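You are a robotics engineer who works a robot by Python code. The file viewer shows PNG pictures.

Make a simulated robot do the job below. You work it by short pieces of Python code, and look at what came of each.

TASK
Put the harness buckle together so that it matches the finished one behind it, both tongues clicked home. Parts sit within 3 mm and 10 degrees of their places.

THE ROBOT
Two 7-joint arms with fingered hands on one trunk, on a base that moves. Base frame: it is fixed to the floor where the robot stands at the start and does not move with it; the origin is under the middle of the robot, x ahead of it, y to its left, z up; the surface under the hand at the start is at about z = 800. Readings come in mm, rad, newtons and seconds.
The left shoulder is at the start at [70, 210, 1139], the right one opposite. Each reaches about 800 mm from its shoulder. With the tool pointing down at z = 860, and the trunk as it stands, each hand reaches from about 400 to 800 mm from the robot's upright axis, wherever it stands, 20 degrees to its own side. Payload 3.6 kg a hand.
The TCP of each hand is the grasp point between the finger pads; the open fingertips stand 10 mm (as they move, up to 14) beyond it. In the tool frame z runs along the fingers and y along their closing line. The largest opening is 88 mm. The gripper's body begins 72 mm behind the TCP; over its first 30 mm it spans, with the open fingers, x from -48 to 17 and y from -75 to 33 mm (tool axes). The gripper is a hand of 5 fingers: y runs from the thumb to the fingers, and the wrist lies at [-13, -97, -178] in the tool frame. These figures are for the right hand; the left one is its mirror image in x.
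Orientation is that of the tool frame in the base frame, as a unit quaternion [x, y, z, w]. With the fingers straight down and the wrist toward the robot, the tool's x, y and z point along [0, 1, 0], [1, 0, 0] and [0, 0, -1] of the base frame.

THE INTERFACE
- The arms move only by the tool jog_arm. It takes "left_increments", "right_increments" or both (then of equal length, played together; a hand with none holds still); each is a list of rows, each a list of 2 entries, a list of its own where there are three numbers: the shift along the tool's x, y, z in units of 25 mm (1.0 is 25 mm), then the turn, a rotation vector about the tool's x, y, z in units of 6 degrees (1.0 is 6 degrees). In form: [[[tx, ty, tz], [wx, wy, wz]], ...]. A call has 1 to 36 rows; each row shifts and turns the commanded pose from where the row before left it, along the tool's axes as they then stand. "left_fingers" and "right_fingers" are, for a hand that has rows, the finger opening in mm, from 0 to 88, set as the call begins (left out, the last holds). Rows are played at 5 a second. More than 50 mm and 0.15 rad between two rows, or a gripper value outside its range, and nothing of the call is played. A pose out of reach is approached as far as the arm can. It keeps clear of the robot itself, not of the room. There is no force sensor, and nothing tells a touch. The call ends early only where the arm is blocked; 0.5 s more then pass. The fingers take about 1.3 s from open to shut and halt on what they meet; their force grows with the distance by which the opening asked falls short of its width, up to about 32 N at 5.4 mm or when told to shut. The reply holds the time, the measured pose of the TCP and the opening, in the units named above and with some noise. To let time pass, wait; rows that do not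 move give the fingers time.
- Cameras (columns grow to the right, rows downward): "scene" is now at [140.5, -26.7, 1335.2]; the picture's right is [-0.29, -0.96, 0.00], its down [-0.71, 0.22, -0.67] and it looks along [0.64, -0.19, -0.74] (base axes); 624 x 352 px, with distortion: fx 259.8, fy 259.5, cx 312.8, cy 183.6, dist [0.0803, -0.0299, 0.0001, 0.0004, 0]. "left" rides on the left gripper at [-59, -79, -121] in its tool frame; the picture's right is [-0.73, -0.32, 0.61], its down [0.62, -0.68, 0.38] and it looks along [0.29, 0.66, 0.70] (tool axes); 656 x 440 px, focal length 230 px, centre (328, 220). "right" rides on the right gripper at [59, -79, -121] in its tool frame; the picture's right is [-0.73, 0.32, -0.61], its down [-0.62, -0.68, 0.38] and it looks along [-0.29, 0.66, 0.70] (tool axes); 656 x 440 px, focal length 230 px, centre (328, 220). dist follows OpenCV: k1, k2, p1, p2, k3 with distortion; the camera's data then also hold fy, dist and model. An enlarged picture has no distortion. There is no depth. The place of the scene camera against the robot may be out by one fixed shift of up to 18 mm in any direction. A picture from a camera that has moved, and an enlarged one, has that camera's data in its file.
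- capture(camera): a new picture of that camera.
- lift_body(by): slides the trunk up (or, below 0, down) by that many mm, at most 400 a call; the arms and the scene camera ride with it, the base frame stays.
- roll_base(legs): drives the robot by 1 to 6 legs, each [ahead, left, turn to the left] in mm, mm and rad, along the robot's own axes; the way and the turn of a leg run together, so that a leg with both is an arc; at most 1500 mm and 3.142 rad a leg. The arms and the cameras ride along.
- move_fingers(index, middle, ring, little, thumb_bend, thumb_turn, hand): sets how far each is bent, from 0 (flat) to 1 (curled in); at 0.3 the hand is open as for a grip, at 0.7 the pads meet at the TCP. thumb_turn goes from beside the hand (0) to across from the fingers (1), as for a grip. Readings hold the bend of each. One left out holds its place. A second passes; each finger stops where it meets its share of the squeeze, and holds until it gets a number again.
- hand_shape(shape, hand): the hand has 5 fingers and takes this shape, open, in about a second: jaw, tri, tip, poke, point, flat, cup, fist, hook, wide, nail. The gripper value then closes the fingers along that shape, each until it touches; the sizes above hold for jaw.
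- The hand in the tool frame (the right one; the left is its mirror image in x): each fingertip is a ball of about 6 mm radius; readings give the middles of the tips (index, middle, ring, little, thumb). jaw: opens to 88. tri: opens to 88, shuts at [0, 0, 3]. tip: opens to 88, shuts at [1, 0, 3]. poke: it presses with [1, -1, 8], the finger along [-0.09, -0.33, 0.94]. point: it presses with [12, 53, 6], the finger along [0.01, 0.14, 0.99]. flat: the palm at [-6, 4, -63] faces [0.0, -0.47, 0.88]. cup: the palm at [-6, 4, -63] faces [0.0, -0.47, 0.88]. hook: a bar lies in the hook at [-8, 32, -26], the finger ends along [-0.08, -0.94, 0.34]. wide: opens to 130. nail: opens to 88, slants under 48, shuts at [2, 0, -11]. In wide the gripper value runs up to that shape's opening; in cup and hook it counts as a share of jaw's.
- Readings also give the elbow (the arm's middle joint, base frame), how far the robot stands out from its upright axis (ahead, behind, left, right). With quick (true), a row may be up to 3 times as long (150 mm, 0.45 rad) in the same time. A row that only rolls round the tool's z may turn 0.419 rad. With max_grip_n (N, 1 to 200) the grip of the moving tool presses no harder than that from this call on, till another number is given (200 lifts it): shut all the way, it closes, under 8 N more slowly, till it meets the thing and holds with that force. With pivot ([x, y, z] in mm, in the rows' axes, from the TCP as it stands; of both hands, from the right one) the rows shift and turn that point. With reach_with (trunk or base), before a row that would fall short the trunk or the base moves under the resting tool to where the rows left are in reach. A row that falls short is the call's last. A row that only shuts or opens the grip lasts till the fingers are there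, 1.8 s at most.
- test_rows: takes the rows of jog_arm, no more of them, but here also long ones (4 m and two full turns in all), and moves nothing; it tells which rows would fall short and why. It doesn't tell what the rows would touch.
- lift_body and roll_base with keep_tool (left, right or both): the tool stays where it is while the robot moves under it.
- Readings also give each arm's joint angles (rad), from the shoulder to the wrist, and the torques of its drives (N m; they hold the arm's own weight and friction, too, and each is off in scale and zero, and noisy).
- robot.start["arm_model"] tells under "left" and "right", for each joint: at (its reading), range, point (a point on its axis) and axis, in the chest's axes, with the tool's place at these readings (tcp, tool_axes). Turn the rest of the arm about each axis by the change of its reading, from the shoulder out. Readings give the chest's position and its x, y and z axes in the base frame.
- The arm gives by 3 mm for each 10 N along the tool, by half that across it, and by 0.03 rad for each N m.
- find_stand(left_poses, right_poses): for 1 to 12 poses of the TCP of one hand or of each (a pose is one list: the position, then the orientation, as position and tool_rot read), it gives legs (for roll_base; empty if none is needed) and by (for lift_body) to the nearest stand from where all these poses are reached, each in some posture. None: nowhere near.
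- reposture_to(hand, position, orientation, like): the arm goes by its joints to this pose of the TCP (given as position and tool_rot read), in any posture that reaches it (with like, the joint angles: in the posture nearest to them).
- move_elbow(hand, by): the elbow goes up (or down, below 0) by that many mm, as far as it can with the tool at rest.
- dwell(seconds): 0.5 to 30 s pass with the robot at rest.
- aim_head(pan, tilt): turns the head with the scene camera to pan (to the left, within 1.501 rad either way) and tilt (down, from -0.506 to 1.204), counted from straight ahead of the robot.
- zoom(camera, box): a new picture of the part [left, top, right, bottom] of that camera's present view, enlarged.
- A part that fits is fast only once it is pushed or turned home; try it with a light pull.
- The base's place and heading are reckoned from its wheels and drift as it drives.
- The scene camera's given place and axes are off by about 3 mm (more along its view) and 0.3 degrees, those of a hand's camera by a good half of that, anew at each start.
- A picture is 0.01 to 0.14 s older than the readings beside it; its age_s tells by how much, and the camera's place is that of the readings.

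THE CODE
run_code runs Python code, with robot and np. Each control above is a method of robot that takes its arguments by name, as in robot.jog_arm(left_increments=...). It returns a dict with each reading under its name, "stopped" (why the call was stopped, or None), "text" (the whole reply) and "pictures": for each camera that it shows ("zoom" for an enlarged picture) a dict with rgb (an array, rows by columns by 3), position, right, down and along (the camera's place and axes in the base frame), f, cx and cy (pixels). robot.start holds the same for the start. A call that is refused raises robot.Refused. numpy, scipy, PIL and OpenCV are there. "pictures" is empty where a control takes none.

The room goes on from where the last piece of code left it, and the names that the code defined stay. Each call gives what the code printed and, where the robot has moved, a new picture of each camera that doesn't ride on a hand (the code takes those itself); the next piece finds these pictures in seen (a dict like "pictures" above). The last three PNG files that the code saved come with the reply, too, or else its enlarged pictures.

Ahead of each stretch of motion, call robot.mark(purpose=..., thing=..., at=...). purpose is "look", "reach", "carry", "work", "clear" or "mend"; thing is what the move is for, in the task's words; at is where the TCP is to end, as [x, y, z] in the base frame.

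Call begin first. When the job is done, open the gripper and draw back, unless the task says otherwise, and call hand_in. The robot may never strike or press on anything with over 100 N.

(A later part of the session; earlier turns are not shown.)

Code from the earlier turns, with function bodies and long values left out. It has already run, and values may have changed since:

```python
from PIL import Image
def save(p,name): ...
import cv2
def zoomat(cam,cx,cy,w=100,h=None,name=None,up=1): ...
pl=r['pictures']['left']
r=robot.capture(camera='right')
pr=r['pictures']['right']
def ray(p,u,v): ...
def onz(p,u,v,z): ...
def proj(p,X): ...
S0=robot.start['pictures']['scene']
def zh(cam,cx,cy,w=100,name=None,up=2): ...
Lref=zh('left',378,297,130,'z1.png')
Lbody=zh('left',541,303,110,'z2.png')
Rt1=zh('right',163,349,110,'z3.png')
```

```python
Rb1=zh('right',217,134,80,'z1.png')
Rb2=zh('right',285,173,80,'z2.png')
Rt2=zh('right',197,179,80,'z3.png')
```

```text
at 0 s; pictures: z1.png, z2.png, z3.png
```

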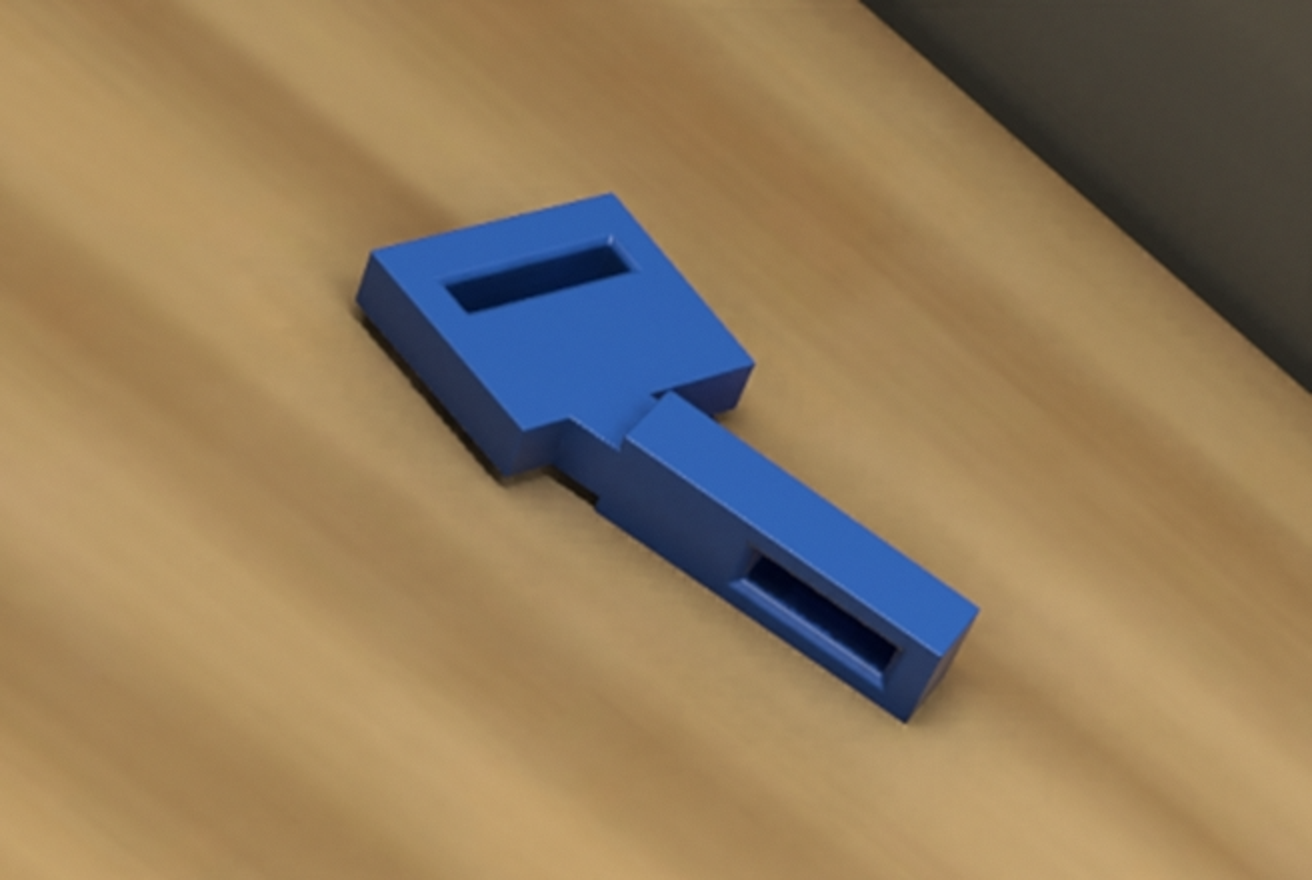

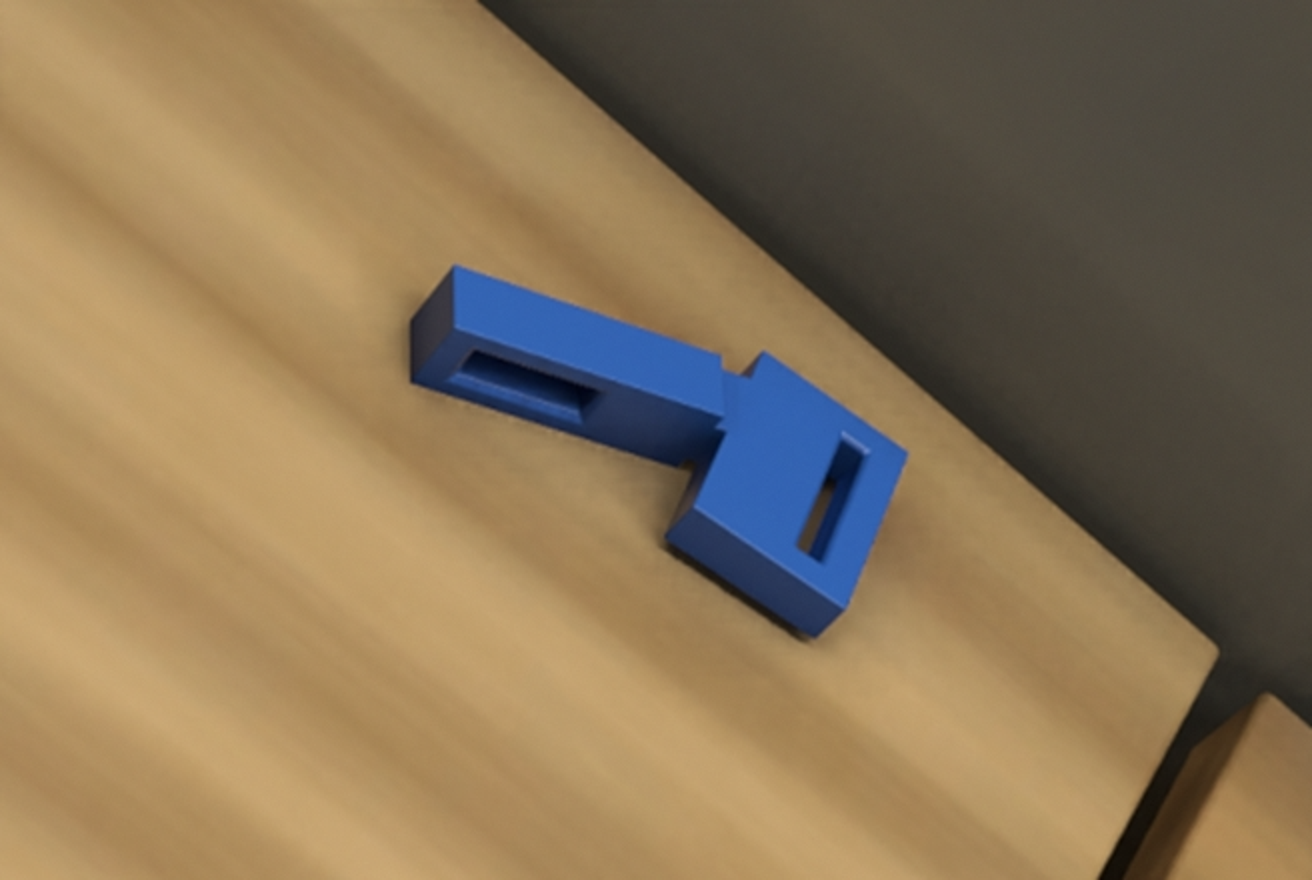

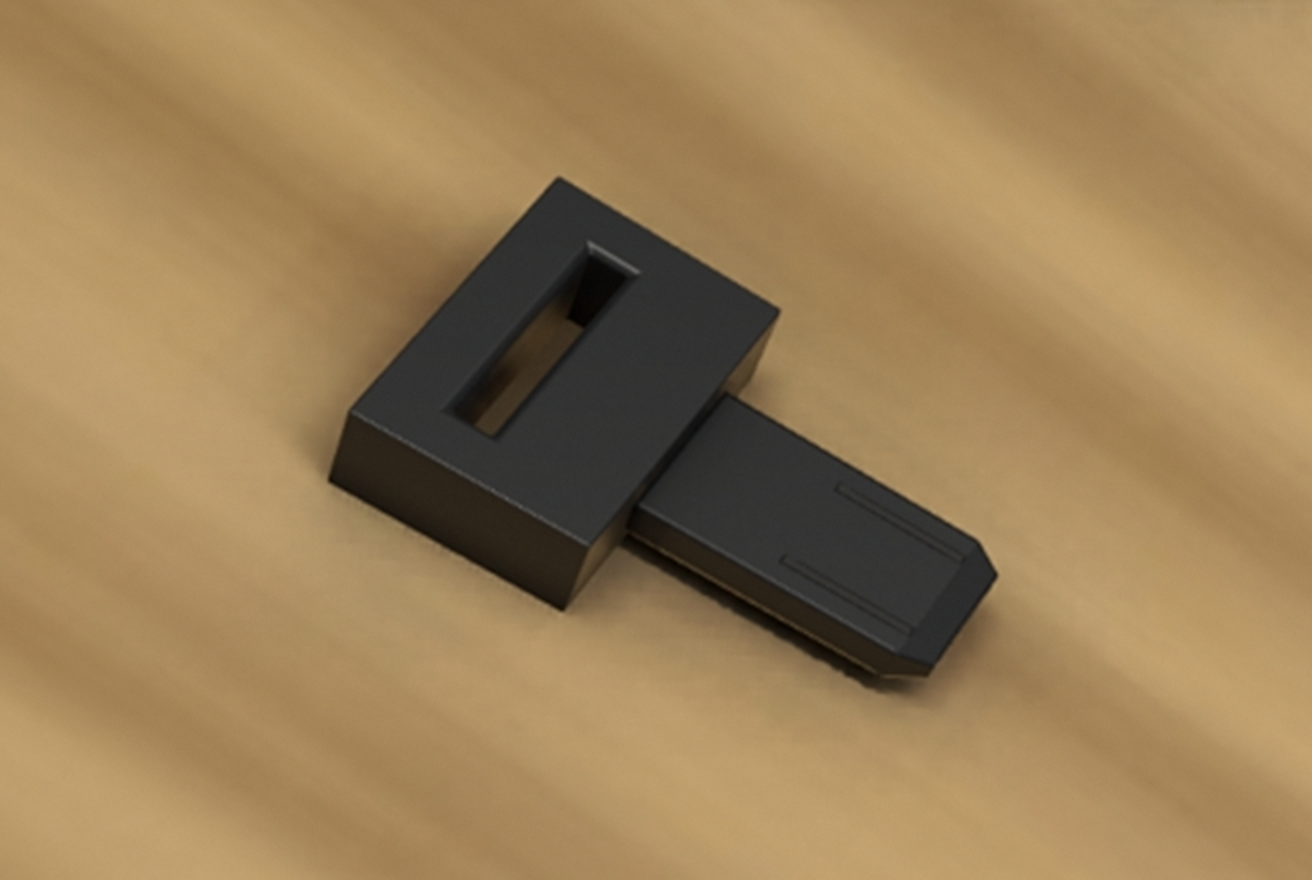

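```python
from scipy.optimize import least_squares
from scipy.spatial.transform import Rotation as Rot
obs={}
def add(name,**views):
    obs[name]=[(globals()[k],k,np.array(v)/2.) for k,v in views.items()]
add('b1A',zb1=(370,260),Lb1=(374,502),Rb1=(612,193))
add('b1B',zb1=(556,253),Lb1=(555,388),Rb1=(754,364))
add('b1C',zb1=(535,408),Lb1=(645,556),Rb1=(524,431))
add('b1D',zb1=(339,415),Lb1=(455,669),Rb1=(373,253))
add('b1E',zb1=(558,305),Lb1=(602,441),Rb1=(671,391))
add('b1F',zb1=(847,227),Lb1=(845,185),Rb1=(979,609))
add('b1G',zb1=(870,268),Lb1=(906,214),Rb1=(940,656))
add('b1H',zb1=(580,349),Lb1=(657,474),Rb1=(625,437))
add('b1I',zb1=(884,349),Lb1=(939,285),Rb1=(906,722))
add('b1J',zb1=(596,430),Lb1=(693,537),Rb1=(597,510))
add('b1wTL',zb1=(706,334),Lb1=(765,381),Rb1=(753,547))
add('b1wTR',zb1=(847,293),Lb1=(890,253),Rb1=(903,650))
add('b1wBR',zb1=(853,342),Lb1=(907,294),Rb1=(883,686))
add('b1wBL',zb1=(710,383),Lb1=(785,424),Rb1=(730,584))
add('b1Db',zb1=(351,465),Lb1=(480,708),Rb1=(356,299))
add('b1Cb',zb1=(543,458),Lb1=(667,595),Rb1=(503,477))
add('b2A',zb2=(590,237),Lb2=(526,331),Rb2=(765,352))
add('b2B',zb2=(745,193),Lb2=(680,159),Rb2=(907,453))
add('b2C',zb2=(846,309),Lb2=(920,191),Rb2=(845,608))
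add('b2D',zb2=(689,355),Lb2=(756,371),Rb2=(696,505))
add('b2E',zb2=(383,385),Lb2=(415,637),Rb2=(456,265))
add('b2F',zb2=(436,411),Lb2=(502,626),Rb2=(454,328))
add('b2G',zb2=(441,492),Lb2=(527,711),Rb2=(411,381))
add('b2H',zb2=(389,464),Lb2=(441,719),Rb2=(411,320))
add('b2I',zb2=(631,289),Lb2=(632,349),Rb2=(724,416))
add('b2J',zb2=(579,262),Lb2=(541,362),Rb2=(720,355))
add('t2ff',zt2=(547,214),Lt2=(511,331),Rt2=(779,311))
add('t2fn',zt2=(655,398),Lt2=(821,475),Rt2=(587,544))
add('t2bn',zt2=(471,457),Lt2=(637,654),Rt2=(351,411))
add('t2bf',zt2=(367,272),Lt2=(342,503),Rt2=(559,177))
add('t2fnb',zt2=(665,481),Lt2=(841,547),Rt2=(564,609))
add('t2bnb',zt2=(483,540),Lt2=(660,723),Rt2=(329,481))
add('t2cf',zt2=(791,220),Lt2=(806,179),Rt2=(976,540))
add('t2cn',zt2=(843,307),Lt2=(961,238),Rt2=(895,654))
add('t2tf',zt2=(821,227),Lt2=(849,166),Rt2=(997,574))
add('t2tn',zt2=(866,296),Lt2=(974,214),Rt2=(933,664))
add('t2cnb',zt2=(846,338),Lt2=(967,274),Rt2=(881,677))
add('t1bf',zt1=(466,155),Rt1=(830,119))
add('t1ff',zt1=(656,209),Rt1=(888,333))
add('t1fn',zt1=(577,451),Rt1=(463,531))
add('t1bn',zt1=(384,392),Rt1=(404,294))
add('t1cf',zt1=(865,360),Rt1=(850,654))
add('t1cn',zt1=(834,479),Rt1=(649,757))
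add('t1tf',zt1=(889,386),Rt1=(838,696))
add('t1tn',zt1=(864,481),Rt1=(679,781))
add('Bfl',zbody=(359,282),Lbody=(268,443))
add('Bfr',zbody=(801,159),Lbody=(735,173))
add('Bnr',zbody=(855,373),Lbody=(1033,429))
add('Bnl',zbody=(397,503),Lbody=(522,709))
add('Bn1',zbody=(450,545),Lbody=(625,748))
add('Bn2',zbody=(566,540),Lbody=(779,722))
add('Bn3',zbody=(730,490),Lbody=(971,621))
add('Bn4',zbody=(832,432),Lbody=(1056,517))
add('Bf1',zbody=(389,226),Lbody=(256,371))
add('Bf2',zbody=(486,172),Lbody=(329,277))
add('Bf3',zbody=(643,129),Lbody=(490,182))
add('Bf4',zbody=(750,126),Lbody=(631,146))
# reference
add('rT1bl',zref=(420,98),Lref=(325,213))
add('rT1br',zref=(634,55),Lref=(473,106))
add('rT1fl',zref=(405,194),Lref=(371,319))
add('rL1A',zref=(662,96),Lref=(519,138))
add('rL1B',zref=(796,33),Lref=(597,27))
add('rL1C',zref=(860,141),Lref=(731,124))
add('rL1D',zref=(722,210),Lref=(646,245))
add('rL1E',zref=(670,143),Lref=(565,191))
add('rL1H',zref=(668,186),Lref=(588,238))
add('rL1F',zref=(428,191),Lref=(389,311))
add('rL1G',zref=(422,237),Lref=(412,360))
add('rBfr',zref=(592,204),Lref=(537,279))
add('rBnr',zref=(568,428),Lref=(661,539))
add('rL2E',zref=(644,413),Lref=(724,506))
add('rL2H',zref=(641,463),Lref=(754,566))
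add('rL2A',zref=(705,383),Lref=(756,448))
add('rL2B',zref=(847,395),Lref=(905,427))
add('rL2C',zref=(762,565),Lref=(943,657))
add('rL2D',zref=(613,551),Lref=(786,669))
add('rT2br',zref=(574,598),Lref=(787,739))
add('rT2fr',zref=(587,478),Lref=(717,594))
add('rT2brb',zref=(610,639),Lref=(822,744))
def tri(rays):
    A=np.zeros((3,3));b=np.zeros(3)
    for o,d in rays:
        M=np.eye(3)-np.outer(d,d);A+=M;b+=M@o
    return np.linalg.solve(A,b)
def adj(p,c):
    q=dict(p); R=Rot.from_rotvec(c[3:]).as_matrix()
    q['position']=np.array(p['position'])+c[:3]
    for k in('right','down','along'): q[k]=R@np.array(p[k])
    return q
camid={'z':0,'L':1,'R':2}
def pts(x):
    C=x.reshape(3,6); out={}; res=[]
    for n,vs in obs.items():
        qs=[adj(p,C[camid[k[0]]]) for p,k,uv in vs]
        rs=[ray(q,*v[2]) for q,v in zip(qs,vs)]
        X=tri(rs); out[n]=X
        for o,d in rs: res+=list(np.cross(X-o,d)/0.15)
    return out,res
def fun(x):
    C=x.reshape(3,6); out,res=pts(x)
    res+=list(C[0,:3]/10)+list(C[0,3:]/0.005)+list(C[1,:3]/1.5)+list(C[1,3:]/0.003)+list(C[2,:3]/1.5)+list(C[2,3:]/0.003)
    return np.array(res)
s=least_squares(fun,np.zeros(18),x_scale=np.tile([1,1,1,.002,.002,.002],3))
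C0=s.x.reshape(3,6); print(C0[:,:3],np.degrees(C0[:,3:])*10); P,res=pts(s.x); print(np.std(res)*.15)
for n in P: print(n,P[n])
```

```text
[[ 12.4   6.5 -18.6]
 [ -0.5  -1.    0. ]
 [  0.2   0.8   0.4]] [[ 1.   0.6 -1.1]
 [ 0.6  0.3  1.2]
 [-0.8 -0.3 -0.9]]
0.07286401771339084
b1A [846.9  -1.  816.1]
b1B [840.1 -28.3 816.2]
b1C [804.1 -19.8 816.4]
b1D [811.    7.6 816.3]
b1E [823.3 -26.6 819.3]
b1F [829.8 -70.9 819.2]
b1G [818.2 -72.4 819.4]
b1H [811.8 -28.1 819.2]
b1I [818.6 -72.5 804. ]
b1J [812.6 -28.  803.6]
b1wTL [815.3 -46.6 815.2]
b1wTR [817.3 -68.3 816.5]
b1wBR [818.  -68.  807.2]
b1wBL [815.  -45.9 806.5]
b1Db [810.9   7.8 807. ]
b1Cb [803.8 -19.5 807.2]
b2A [ 897.6 -196.3  815.3]
b2B [ 901.7 -223.7  815.8]
b2C [ 865.4 -230.1  815.7]
b2D [ 861.  -202.7  815.4]
b2E [ 862.7 -153.5  818.7]
b2F [ 852.2 -159.3  819.4]
b2G [ 852.6 -159.3  804. ]
b2H [ 862.5 -153.3  803.9]
b2I [ 876.9 -197.5  818.4]
b2J [ 886.6 -191.4  818.6]
t2ff [719.7 -72.4 820.1]
t2fn [679.2 -78.9 820.4]
t2bn [675.2 -53.4 820.4]
t2bf [715.7 -46.7 819.9]
t2fnb [679.8 -79.  804.6]
t2bnb [675.4 -53.2 804.9]
t2cf [ 714.3 -104.9  815.3]
t2cn [ 695.2 -108.   815.2]
t2tf [ 713.2 -109.   813.8]
t2tn [ 697.8 -111.6  813.8]
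t2cnb [ 695.1 -107.9  809.2]
t1bf [ 486.6 -206.3  820.9]
t1ff [ 470.7 -226.8  821.2]
t1fn [ 438.4 -202.   821.4]
t1bn [ 454.  -181.6  821.5]
t1cf [ 443.1 -245.1  816.8]
t1cn [ 427.8 -233.3  816.5]
t1tf [ 439.3 -246.9  815.4]
t1tn [ 427.1 -237.6  815.1]
Bfl [475.2  40.7 820.8]
Bfr [476.5 -13.7 820.8]
Bnr [445.6 -14.6 820.2]
Bnl [443.8  39.9 821.5]
Bn1 [437.2  34.8 820.3]
Bn2 [433.8  22.  820.3]
Bn3 [434.3   2.5 820.8]
Bn4 [438.7 -10.3 819.9]
Bf1 [481.7  36.3 821. ]
Bf2 [486.3  23.7 820.7]
Bf3 [486.8   4.3 820.6]
Bf4 [483.3  -8.6 820.6]
rT1bl [657.8 246.7 821.3]
rT1br [657.5 206.1 821. ]
rT1fl [631.8 246.7 821.7]
rL1A [646.9 201.2 818.3]
rL1B [656.6 175.4 818.4]
rL1C [623.1 162.1 817.8]
rL1D [613.2 188.6 817.3]
rL1E [629.7 196.9 822.1]
rL1H [619.6 197.5 820.7]
rL1F [630.6 242.  822.4]
rL1G [619.6 242.3 821.5]
rBfr [618.2 210.7 821.7]
rBnr [564.3 211.9 820.9]
rL2E [562.8 197.9 822. ]
rL2H [551.6 198.2 821.6]
rL2A [569.4 188.6 818.7]
rL2B [558.4 162.8 818.9]
rL2C [524.4 177.1 818.7]
rL2D [535.5 202.9 818.7]
rT2br [525.4 207.8 821. ]
rT2fr [550.9 207.  821.8]
rT2brb [525.4 207.7 806.3]
at 0 s; pictures: none, as the robot has not moved
```

```python
AM=robot.start['arm_model']
def fk(hand,q):
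    m=AM[hand]; R=np.eye(3); t=np.zeros(3); pts_=[]; axs=[]
    for i in range(7):
        a=np.array(m['axis'][i]); a=a/np.linalg.norm(a); p=np.array(m['point'][i])
        pts_.append(R@p+t); axs.append(R@a)
        Ri=Rot.from_rotvec(a*(q[i]-m['at'][i])).as_matrix()
        t=R@(p-Ri@p)+t; R=R@Ri
    return R@np.array(m['tcp'])+t, R@np.array(m['tool_axes']).T, np.array(pts_), np.array(axs)
def Rz(d): return Rot.from_euler('z',d,degrees=True).as_matrix()
def Rx(d): return Rot.from_euler('x',d,degrees=True).as_matrix()
def Ry(d): return Rot.from_euler('y',d,degrees=True).as_matrix()
R0=np.array([[0,1,0],[1,0,0],[0,0,-1.]]).T
def ori(yaw,roll=0,pitch=0):
    # roll about the (yawed) base x: + swings the fingers to the left (wrist to the right)
    return Rz(yaw)@Rx(roll)@Ry(pitch)@R0
def ik(hand,p,R,q0,chest=(3.2,-.4,1139.6),w=0.02):
    rg=np.array(AM[hand]['range']); p=np.array(p)-np.array(chest); mid=rg.mean(1); half=(rg[:,1]-rg[:,0])/2
    def f(q):
        t,Q,_,_=fk(hand,q)
        return np.r_[(t-p)/10,Rot.from_matrix(Q@R.T).as_rotvec()*20,w*(q-q0),0.15*((q-mid)/half)**5]
    s=least_squares(f,np.clip(q0,rg[:,0]+1e-3,rg[:,1]-1e-3),bounds=(rg[:,0],rg[:,1]))
    t,Q,pp,_=fk(hand,s.x)
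    return s.x,np.linalg.norm(t-p),np.degrees(Rot.from_matrix(Q@R.T).magnitude()),pp[3]+chest
qL0=np.array(robot.start['left_joint angles']); qR0=np.array(robot.start['right_joint angles'])
np.set_printoptions(precision=2,suppress=True,linewidth=170)
def pathik(hand,poses,q0,chest=(3.2,-.4,1139.6),n=6):
    q=q0.copy(); t,Q,_,_=fk(hand,q); t=t+chest
    for name,p,R in poses:
        rv=Rot.from_matrix(R@Q.T).as_rotvec(); worst=0
        for k in range(1,n+1):
            q,e,a,el=ik(hand,t+(np.array(p)-t)*k/n,Rot.from_rotvec(rv*k/n).as_matrix()@Q,q,chest); worst=max(worst,e)
        print(hand,name,q,'err %.1f %.1f worst %.1f'%(e,a,worst),el.round(0)); t=np.array(p,float);Q=R
    return q
for h in('left','right'):
    pp=np.array(AM[h]['point']); print(np.linalg.norm(pp[3]-pp[1]),np.linalg.norm(pp[5]-pp[3]))
pathik('right',[('t1',(462,-204,812),ori(142,0)),('t1 tilt',(462,-204,812),ori(142,20)),('ins',(460,-40,812),ori(2,20)),('b2 put',(510,-25,812),ori(68)),('b1 put',(510,52,812),ori(112)),('hand',(480,-10,1000),ori(0,90))],qR0)
pathik('left',[('t2',(697,-63,812),ori(9,-20)),('ins',(460,65,812),ori(2,-20)),('put',(510,52,812),ori(-68)),('put',(510,-25,812),ori(-112)),('hand',(480,10,1000),ori(0,-90))],qL0)
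def quat(R): return list(Rot.from_matrix(R).as_quat())
print(robot.find_stand(left_poses=[[822,-10,812]+quat(ori(-14))],right_poses=[[868,-172,812]+quat(ori(33))])['text'])
print(robot.find_stand(left_poses=[[822,-58,812]+quat(ori(8))],right_poses=[[881,-213,812]+quat(ori(9))])['text'])
print(robot.find_stand(right_poses=[[462,-204,812]+quat(ori(142,20))])['text'])
zoomat('scene',85,75,220,150,name='z1.png',up=2)
zoomat('scene',400,50,160,100,name='z2.png',up=2)
```

```text
308.07985977664947 292.71462211512426
308.1188893917411 292.6299198646645
right t1 [-1.15  2.57  0.18  1.63 -2.86 -0.86 -2.95] err 25.9 24.6 worst 25.9 [ 319. -373. 1220.]
right t1 tilt [-1.15  2.57  0.16  1.61 -2.86 -0.93 -2.74] err 41.4 39.5 worst 41.4 [ 319. -374. 1220.]
right ins [-1.15  2.57  0.58  2.19 -2.85  0.58 -0.67] err 55.6 5.4 worst 55.6 [ 323. -364. 1227.]
right b2 put [-1.15  2.57  0.64  1.94 -1.74  0.08 -2.87] err 76.8 6.1 worst 76.8 [ 323. -363. 1228.]
right b1 put [-1.15  2.57  0.66  1.96 -2.86 -0.23 -2.32] err 130.1 24.1 worst 130.1 [ 323. -363. 1228.]
right hand [-1.15  2.57  0.49  2.12 -1.09 -0.95 -1.93] err 6.2 1.5 worst 108.0 [ 322. -366. 1225.]
left t2 [ 1.24 -0.07 -1.5   0.63  0.86 -0.74  1.23] err 0.0 0.0 worst 0.0 [ 358.  159. 1043.]
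left ins [ 1.18  0.79 -1.71  2.12  0.41 -1.05  1.81] err 0.0 0.0 worst 0.0 [ 287.  408. 1046.]
left put [ 1.14  0.66 -1.47  1.66  1.37 -0.81 -0.24] err 0.0 0.0 worst 0.0 [ 309.  375. 1036.]
left put [ 1.33  0.28 -1.67  1.16  2.05 -1.06 -1.28] err 0.0 0.0 worst 0.0 [ 364.  266. 1064.]
left hand [ 0.19  0.39 -0.34  2.1   1.15 -0.63  1.02] err 0.0 0.0 worst 0.0 [152. 317. 862.]
legs: [[300.0, 75.0, 0.0]]
by: 0.0
legs: [[300.0, 75.0, 0.0], [0.0, 0.0, -0.262]]
by: -100.0
legs: [[75.0, 0.0, 0.0]]
by: 0.0
Traceback (most recent call last):
  File "code9", line 44, in <module>
    zoomat('scene',85,75,220,150,name='z1.png',up=2)
    ~~~~~~^^^^^^^^^^^^^^^^^^^^^^^^^^^^^^^^^^^^^^^^^^
  File "code2", line 5, in zoomat
    z=robot.zoom(camera=cam,box=[cx-w/2,cy-h/2,cx+w/2,cy+h/2]); p=z['pictures']['zoom']
Refused: -25.0 is not a number from 0 to 624
at 0 s; pictures: scene
```

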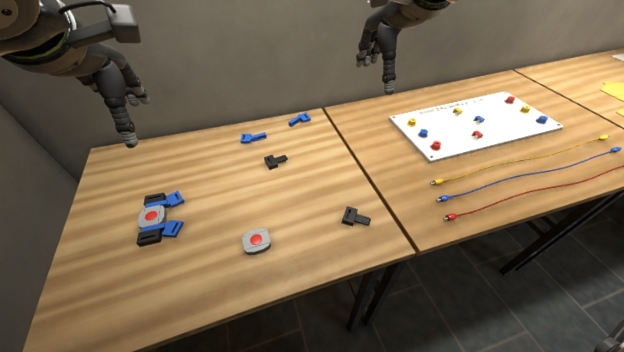

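```python
qRn=np.array([1.18,0.79,-1.71,2.12,0.41,-1.05,1.81])
for bx in (0,60):
    ch=(3.2+bx,-.4,1139.6); print('base',bx)
    pathik('right',[('ins',(460,-40,812),ori(2,20)),('t1',(462,-204,812),ori(142,0)),('t1 tilt',(462,-204,812),ori(142,20)),('b2 put',(510,-25,812),ori(68)),('b1 put',(510,52,812),ori(112)),('hand',(480,-10,1000),ori(0,90))],qRn,ch)
for bx in (140,160,180):
    ch=(3.2+bx,-.4,1139.6); print('base',bx)
    pathik('right',[('b2 bar',(868,-172,812),ori(33)),('b2 head',(881,-213,812),ori(9)),('b1 bar',(822,-58,812),ori(8))],qRn,ch)
    pathik('left',[('b1 bar',(822,-58,812),ori(8)),('b1 head',(825,-10,812),ori(-14))],qL0,ch)
zoomat('scene',110,75,220,150,name='z1.png',up=2)
zoomat('scene',400,50,160,100,name='z2.png',up=2)
```

```text
base 0
right ins [ 1.18  0.73 -1.71  2.09  0.43 -1.03  1.76] err 0.0 0.0 worst 0.0 [ 299. -393. 1042.]
right t1 [ 1.6   0.68 -2.13  1.36  2.37 -1.3  -2.1 ] err 0.0 0.0 worst 0.0 [ 326. -383. 1132.]
right t1 tilt [ 1.72  0.32 -2.57  1.15  2.69 -1.41 -2.08] err 1.8 1.0 worst 1.8 [ 367. -292. 1160.]
right b2 put [ 1.17  0.59 -1.5   1.64  1.34 -0.8  -0.18] err 0.0 0.0 worst 0.0 [ 321. -357. 1036.]
right b1 put [ 1.32  0.2  -1.66  1.1   2.04 -1.06 -1.26] err 0.0 0.0 worst 0.0 [ 367. -242. 1062.]
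right hand [ 0.19  0.39 -0.34  2.1   1.15 -0.63  1.02] err 0.0 0.0 worst 0.0 [ 152. -317.  863.]
base 60
right ins [ 1.21  0.75 -1.84  2.28  0.3  -1.15  1.93] err 0.0 0.0 worst 0.0 [ 355. -400. 1047.]
right t1 [ 1.58  0.85 -2.08  1.67  2.22 -1.22 -1.94] err 0.0 0.0 worst 0.0 [ 353. -423. 1129.]
right t1 tilt [ 1.68  0.55 -2.33  1.47  2.4  -1.36 -1.83] err 0.0 0.0 worst 0.0 [ 403. -354. 1152.]
right b2 put [ 1.12  0.68 -1.51  1.9   1.14 -0.82  0.05] err 0.0 0.0 worst 0.0 [ 362. -382. 1031.]
right b1 put [ 1.29  0.33 -1.65  1.45  1.88 -0.97 -1.03] err 0.0 0.0 worst 0.0 [ 418. -282. 1055.]
right hand [ 0.    0.4  -0.31  2.31  1.04 -0.65  1.09] err 0.0 0.0 worst 0.0 [ 159. -322.  854.]
base 140
right b2 bar [ 1.27  0.13 -1.07  0.21  1.48 -0.83 -0.72] err 1.2 0.3 worst 1.2 [ 508. -225. 1062.]
right b2 head [ 1.25  0.25 -1.24  0.42  1.22 -0.74 -0.  ] err 0.0 0.0 worst 0.2 [ 502. -258. 1053.]
right b1 bar [ 1.27  0.25 -1.53  0.99  0.88 -0.89  0.82] err 0.0 0.0 worst 0.0 [ 501. -259. 1051.]
left b1 bar [ 1.28 -0.3  -1.57  0.34  0.83 -0.94  1.04] err 0.1 0.0 worst 0.1 [ 483.   92. 1060.]
left b1 head [ 1.26  0.05 -1.5   0.78  0.92 -0.85  0.67] err 0.0 0.0 worst 0.0 [ 504.  197. 1049.]
base 160
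right b2 bar [ 1.21  0.36 -1.26  0.67  1.46 -0.81 -0.39] err 0.0 0.0 worst 0.0 [ 512. -292. 1044.]
right b2 head [ 1.22  0.41 -1.32  0.75  1.13 -0.77  0.24] err 0.0 0.0 worst 0.0 [ 508. -306. 1046.]
right b1 bar [ 1.29  0.32 -1.59  1.14  0.85 -0.91  0.94] err 0.0 0.0 worst 0.0 [ 519. -278. 1056.]
left b1 bar [ 1.32 -0.15 -1.69  0.69  0.85 -1.04  1.25] err 0.0 0.0 worst 0.0 [ 519.  137. 1063.]
left b1 head [ 1.27  0.13 -1.55  0.96  0.88 -0.89  0.81] err 0.0 0.0 worst 0.0 [ 525.  221. 1050.]
base 180
right b2 bar [ 1.19  0.47 -1.31  0.9   1.4  -0.79 -0.24] err 0.0 0.0 worst 0.0 [ 519. -324. 1041.]
right b2 head [ 1.2   0.51 -1.37  0.95  1.07 -0.79  0.38] err 0.0 0.0 worst 0.0 [ 516. -335. 1045.]
right b1 bar [ 1.31  0.37 -1.64  1.27  0.82 -0.94  1.04] err 0.0 0.0 worst 0.0 [ 536. -294. 1061.]
left b1 bar [ 1.37 -0.08 -1.8   0.88  0.89 -1.07  1.39] err 0.0 0.0 worst 0.0 [ 547.  158. 1074.]
left b1 head [ 1.29  0.19 -1.61  1.11  0.85 -0.91  0.93] err 0.0 0.0 worst 0.0 [ 545.  239. 1055.]
at 0 s; pictures: z1.png, z2.png
```

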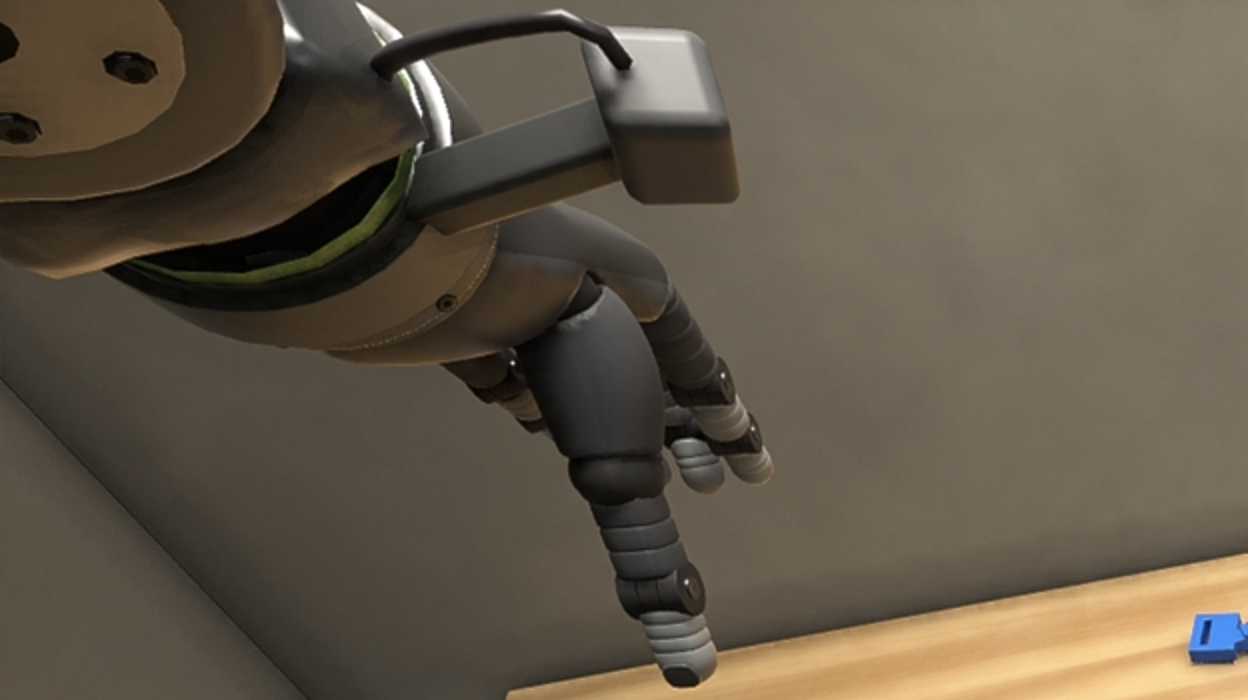

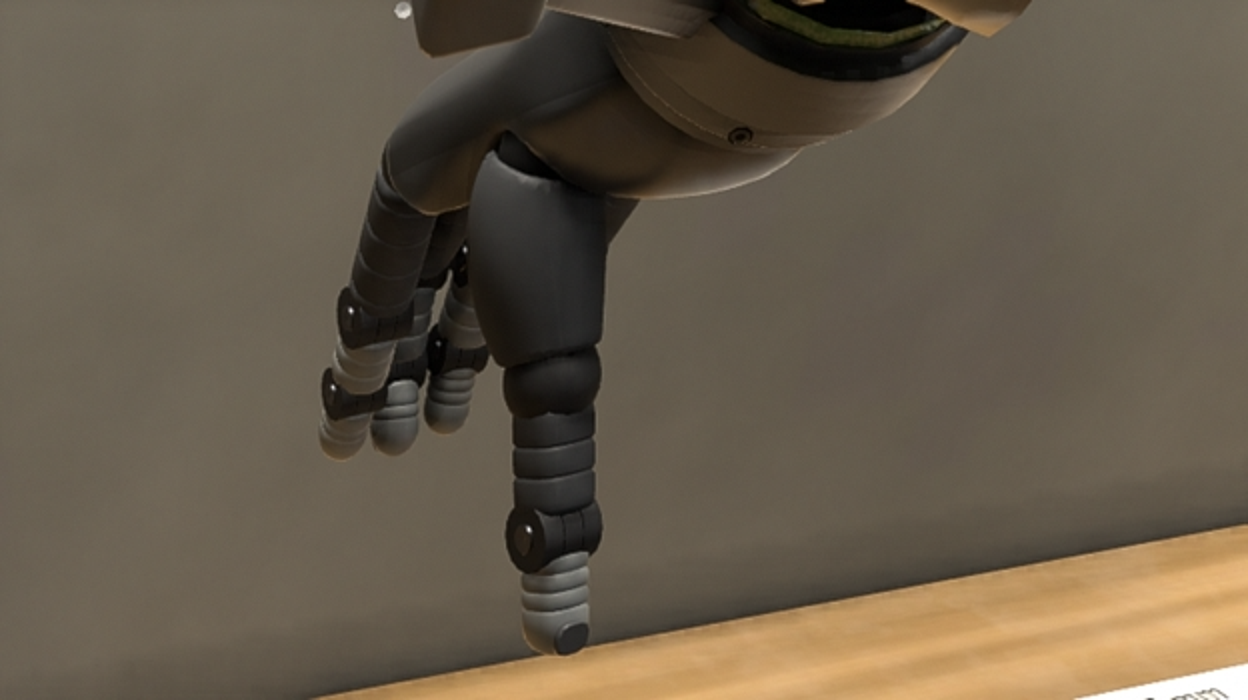

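```python
ST={}
def upd(r):
    for k,v in r.items():
        if k not in('pictures','text'): ST[k]=v
    return r
upd(robot.start)
def pose(h): return np.array(ST[h+'_position'],float),Rot.from_quat(ST[h+'_tool_rot']).as_matrix()
def show(h):
    p,R=pose(h); e=Rot.from_matrix(R@R0.T).as_euler('ZXY',degrees=True)
    print(h,p,'yaw/roll/pitch',e,'w',ST[h+'_gripper_width'],'q',np.array(ST[h+'_joint angles']),'elbow',ST[h+'_elbow'])
    print('   tips',np.array(ST[h+'_fingertips']).tolist(),'bend',ST[h+'_bend'])
qt=pathik('right',[('pre',(600,-200,960),ori(20))],qRn)
for s in np.linspace(0,1,11):
    t,Q,pp,_=fk('right',qR0+(qt-qR0)*s); print((t+[3,0,1140]).round(0),(pp[3]+[3,0,1140]).round(0),Q[:,2])
robot.mark(purpose='reach',thing='blue links',at=[868,-172,820])
r=upd(robot.hand_shape(shape='tri',hand='right')); print(r['text'])
r=upd(robot.hand_shape(shape='tri',hand='left'))
show('left');show('right')
```

```text
right pre [ 1.64  0.89 -1.67  1.67  1.29 -0.94  0.54] err 0.0 0.0 worst 0.0 [ 287. -430. 1152.]
[ 514. -235. 1123.] [ 179. -412. 1346.] [ 0. -0. -1.]
[ 517. -261. 1159.] [ 132. -448. 1326.] [ 0.13  0.55 -0.83]
[ 528. -299. 1207.] [  96. -477. 1292.] [ 0.39  0.85 -0.34]
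[ 542. -359. 1244.] [  75. -499. 1248.] [0.62 0.75 0.23]
[ 557. -428. 1246.] [  73. -512. 1201.] [0.76 0.31 0.58]
[ 579. -476. 1207.] [  89. -517. 1157.] [ 0.82 -0.21  0.54]
[ 609. -480. 1140.] [ 120. -514. 1123.] [ 0.84 -0.52  0.18]
[ 637. -433. 1069.] [ 161. -502. 1105.] [ 0.79 -0.53 -0.3 ]
[ 648. -353. 1012.] [ 207. -484. 1103.] [ 0.63 -0.34 -0.7 ]
[ 635. -266.  977.] [ 251. -459. 1120.] [ 0.34 -0.12 -0.93]
[ 600. -200.  960.] [ 286. -429. 1152.] [ 0.  0. -1.]
time_s: 0.9
left_position: [505.5, 119.6, 1112.4]
left_tool_rot: [0.708, 0.706, -0.001, -0.001]
left_gripper_width: 87.8
left_shape: jaw
left_bend: [0.3, 0.3, 0.3, 0.3, 0.3, 0.97]
left_fingertips: [[-5.2, 48.7, 2.1], [9.3, 49.8, 3.4], [23.5, 49.8, 0.4], [36.1, 47.6, -16.1], [0.3, -49.6, 0.8]]
left_joint angles: [2.11, 0.742, -1.705, 1.979, 1.414, -1.414, 1.255]
left_joint torques: [13.02, -1.43, 4.49, -1.6, -0.45, 0.23, -0.06]
left_elbow: [280.9, 392.8, 1261.8]
right_position: [518.1, -234.9, 1118.0]
right_tool_rot: [0.708, 0.706, 0.0, -0.001]
right_gripper_width: 86.3
right_shape: tri
right_bend: [0.31, 0.3, 0.92, 0.93, 0.3, 0.97]
right_fingertips: [[6.6, 48.8, 1.9], [-7.0, 50.1, 3.8], [-20.8, -7.1, -43.1], [-30.8, -6.4, -46.3], [-0.2, -48.9, 0.3]]
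right_joint angles: [-0.387, 2.372, 0.569, 1.948, -1.382, 0.888, -2.225]
right_joint torques: [7.76, 4.67, 4.16, -2.83, -0.29, -0.15, 0.04]
right_elbow: [178.6, -411.2, 1343.0]
trunk travel left (down, up): [-675.0, 265.0]
robot x, y, heading: [-0.8, 3.0, -0.002]
stands out: [582.0, 267.0, 461.0, 492.0]
chest position: [3.2, -0.4, 1139.6]
chest axes: [[1.0, 0.0, -0.0025], [0.0, 1.0, 0.0003], [0.0025, -0.0003, 1.0]]
head pan, tilt: [-0.295, 0.836]
left [ 505.5  119.7 1112.4] yaw/roll/pitch [-0.16 -0.    0.16] w 86.7 q [ 2.11  0.74 -1.71  1.98  1.41 -1.41  1.26] elbow [280.9, 392.8, 1261.8]
   tips [[-6.4, 49.5, 2.4], [6.8, 50.3, 2.9], [20.5, -7.7, -42.6], [30.2, -6.6, -47.4], [0.3, -49.6, 0.8]] bend [0.31, 0.3, 0.92, 0.92, 0.3, 0.97]
right [ 518.1 -234.9 1118. ] yaw/roll/pitch [-0.16  0.08  0.08] w 86.3 q [-0.39  2.37  0.57  1.95 -1.38  0.89 -2.23] elbow [178.6, -411.2, 1343.0]
   tips [[6.6, 48.8, 1.9], [-7.0, 50.1, 3.8], [-21.5, -6.0, -46.0], [-30.3, -7.0, -50.8], [-0.2, -48.9, 0.3]] bend [0.31, 0.3, 0.95, 0.96, 0.3, 0.97]
at 2 s; pictures: scene
```

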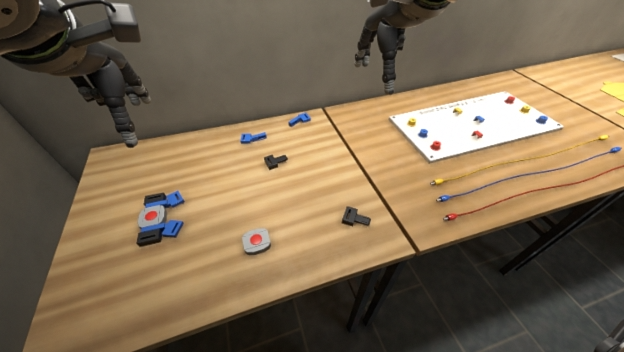

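```python
robot.mark(purpose='reach',thing='far blue link',at=[620,-200,950])
qt=pathik('right',[('pre',(620,-200,950),ori(25))],np.array([1.25,0.6,-1.4,1.3,1.3,-0.8,0.0]))
try:
    r=upd(robot.reposture_to(hand='right',position=[620,-200,950],orientation=quat(ori(25)),like=list(qt)))
    print(r['stopped'],r['time_s']); show('right')
except robot.Refused as e: print('refused',e)
```

```text
right pre [ 1.57  0.84 -1.61  1.54  1.37 -0.91  0.34] err 0.0 0.0 worst 0.0 [ 297. -419. 1140.]
None 5.3
right [ 621.4 -201.5  948. ] yaw/roll/pitch [24.91  0.16 -0.03] w 86.3 q [ 1.54  0.84 -1.54  1.56  1.34 -0.95  0.34] elbow [296.1, -421.0, 1129.1]
   tips [[6.6, 48.8, 1.9], [-7.0, 50.1, 3.8], [-21.5, -6.0, -46.0], [-30.3, -7.0, -50.8], [-0.2, -48.9, 0.3]] bend [0.31, 0.3, 0.95, 0.96, 0.3, 0.97]
at 5 s; pictures: scene
```

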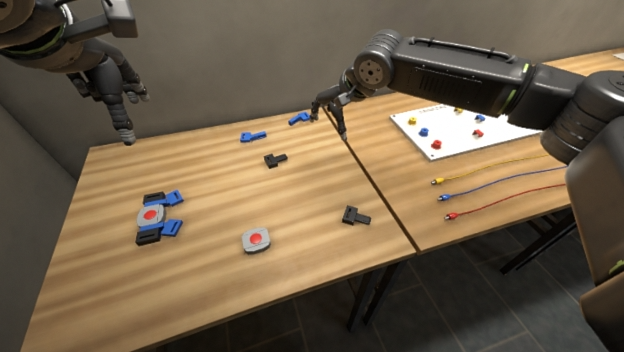

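```python
r=robot.capture(camera='right'); pr1=r['pictures']['right']; save(pr1,'z1.png')
def zw(cam,X,mm=110,name=None,up=2,full=None):
    """enlarged picture round a world point, about mm wide"""
    full=full or robot.capture(camera=cam)['pictures'][cam]
    H,W=full['rgb'].shape[:2]
    u,v=proj(full,X)[0]; d=(np.array(X)-full['position'])@full['along']
    w=min(max(full['f']*mm/d,40),W); h=w*H/W
    l=np.clip(u-w/2,0,W-w); t=np.clip(v-h/2,0,H-h)
    p=dict(robot.zoom(camera=cam,box=[float(l),float(t),float(l+w),float(t+h)])['pictures']['zoom'])
    p['cam']=cam; p['st']=dict(ST)
    if name:
        im=Image.fromarray(p['rgb']); im.resize((im.width*up,im.height*up),Image.BICUBIC).save(name)
    return p
print(proj(pr1,[[460,13,812],[697,-75,812],[822,-30,812],[875,-190,812]]))
R1t2=zw('right',[697,-78,812],130,'z2.png',full=pr1)
R1b1=zw('right',[822,-30,812],150,'z3.png',full=pr1)
R1b2=zw('right',[875,-190,812],150,None,full=pr1)
```

```text
[[-181.88  144.71]
 [ 245.34  179.96]
 [ 294.38  140.84]
 [ 359.09  210.53]]
at 5 s; pictures: z1.png, z2.png, z3.png
```

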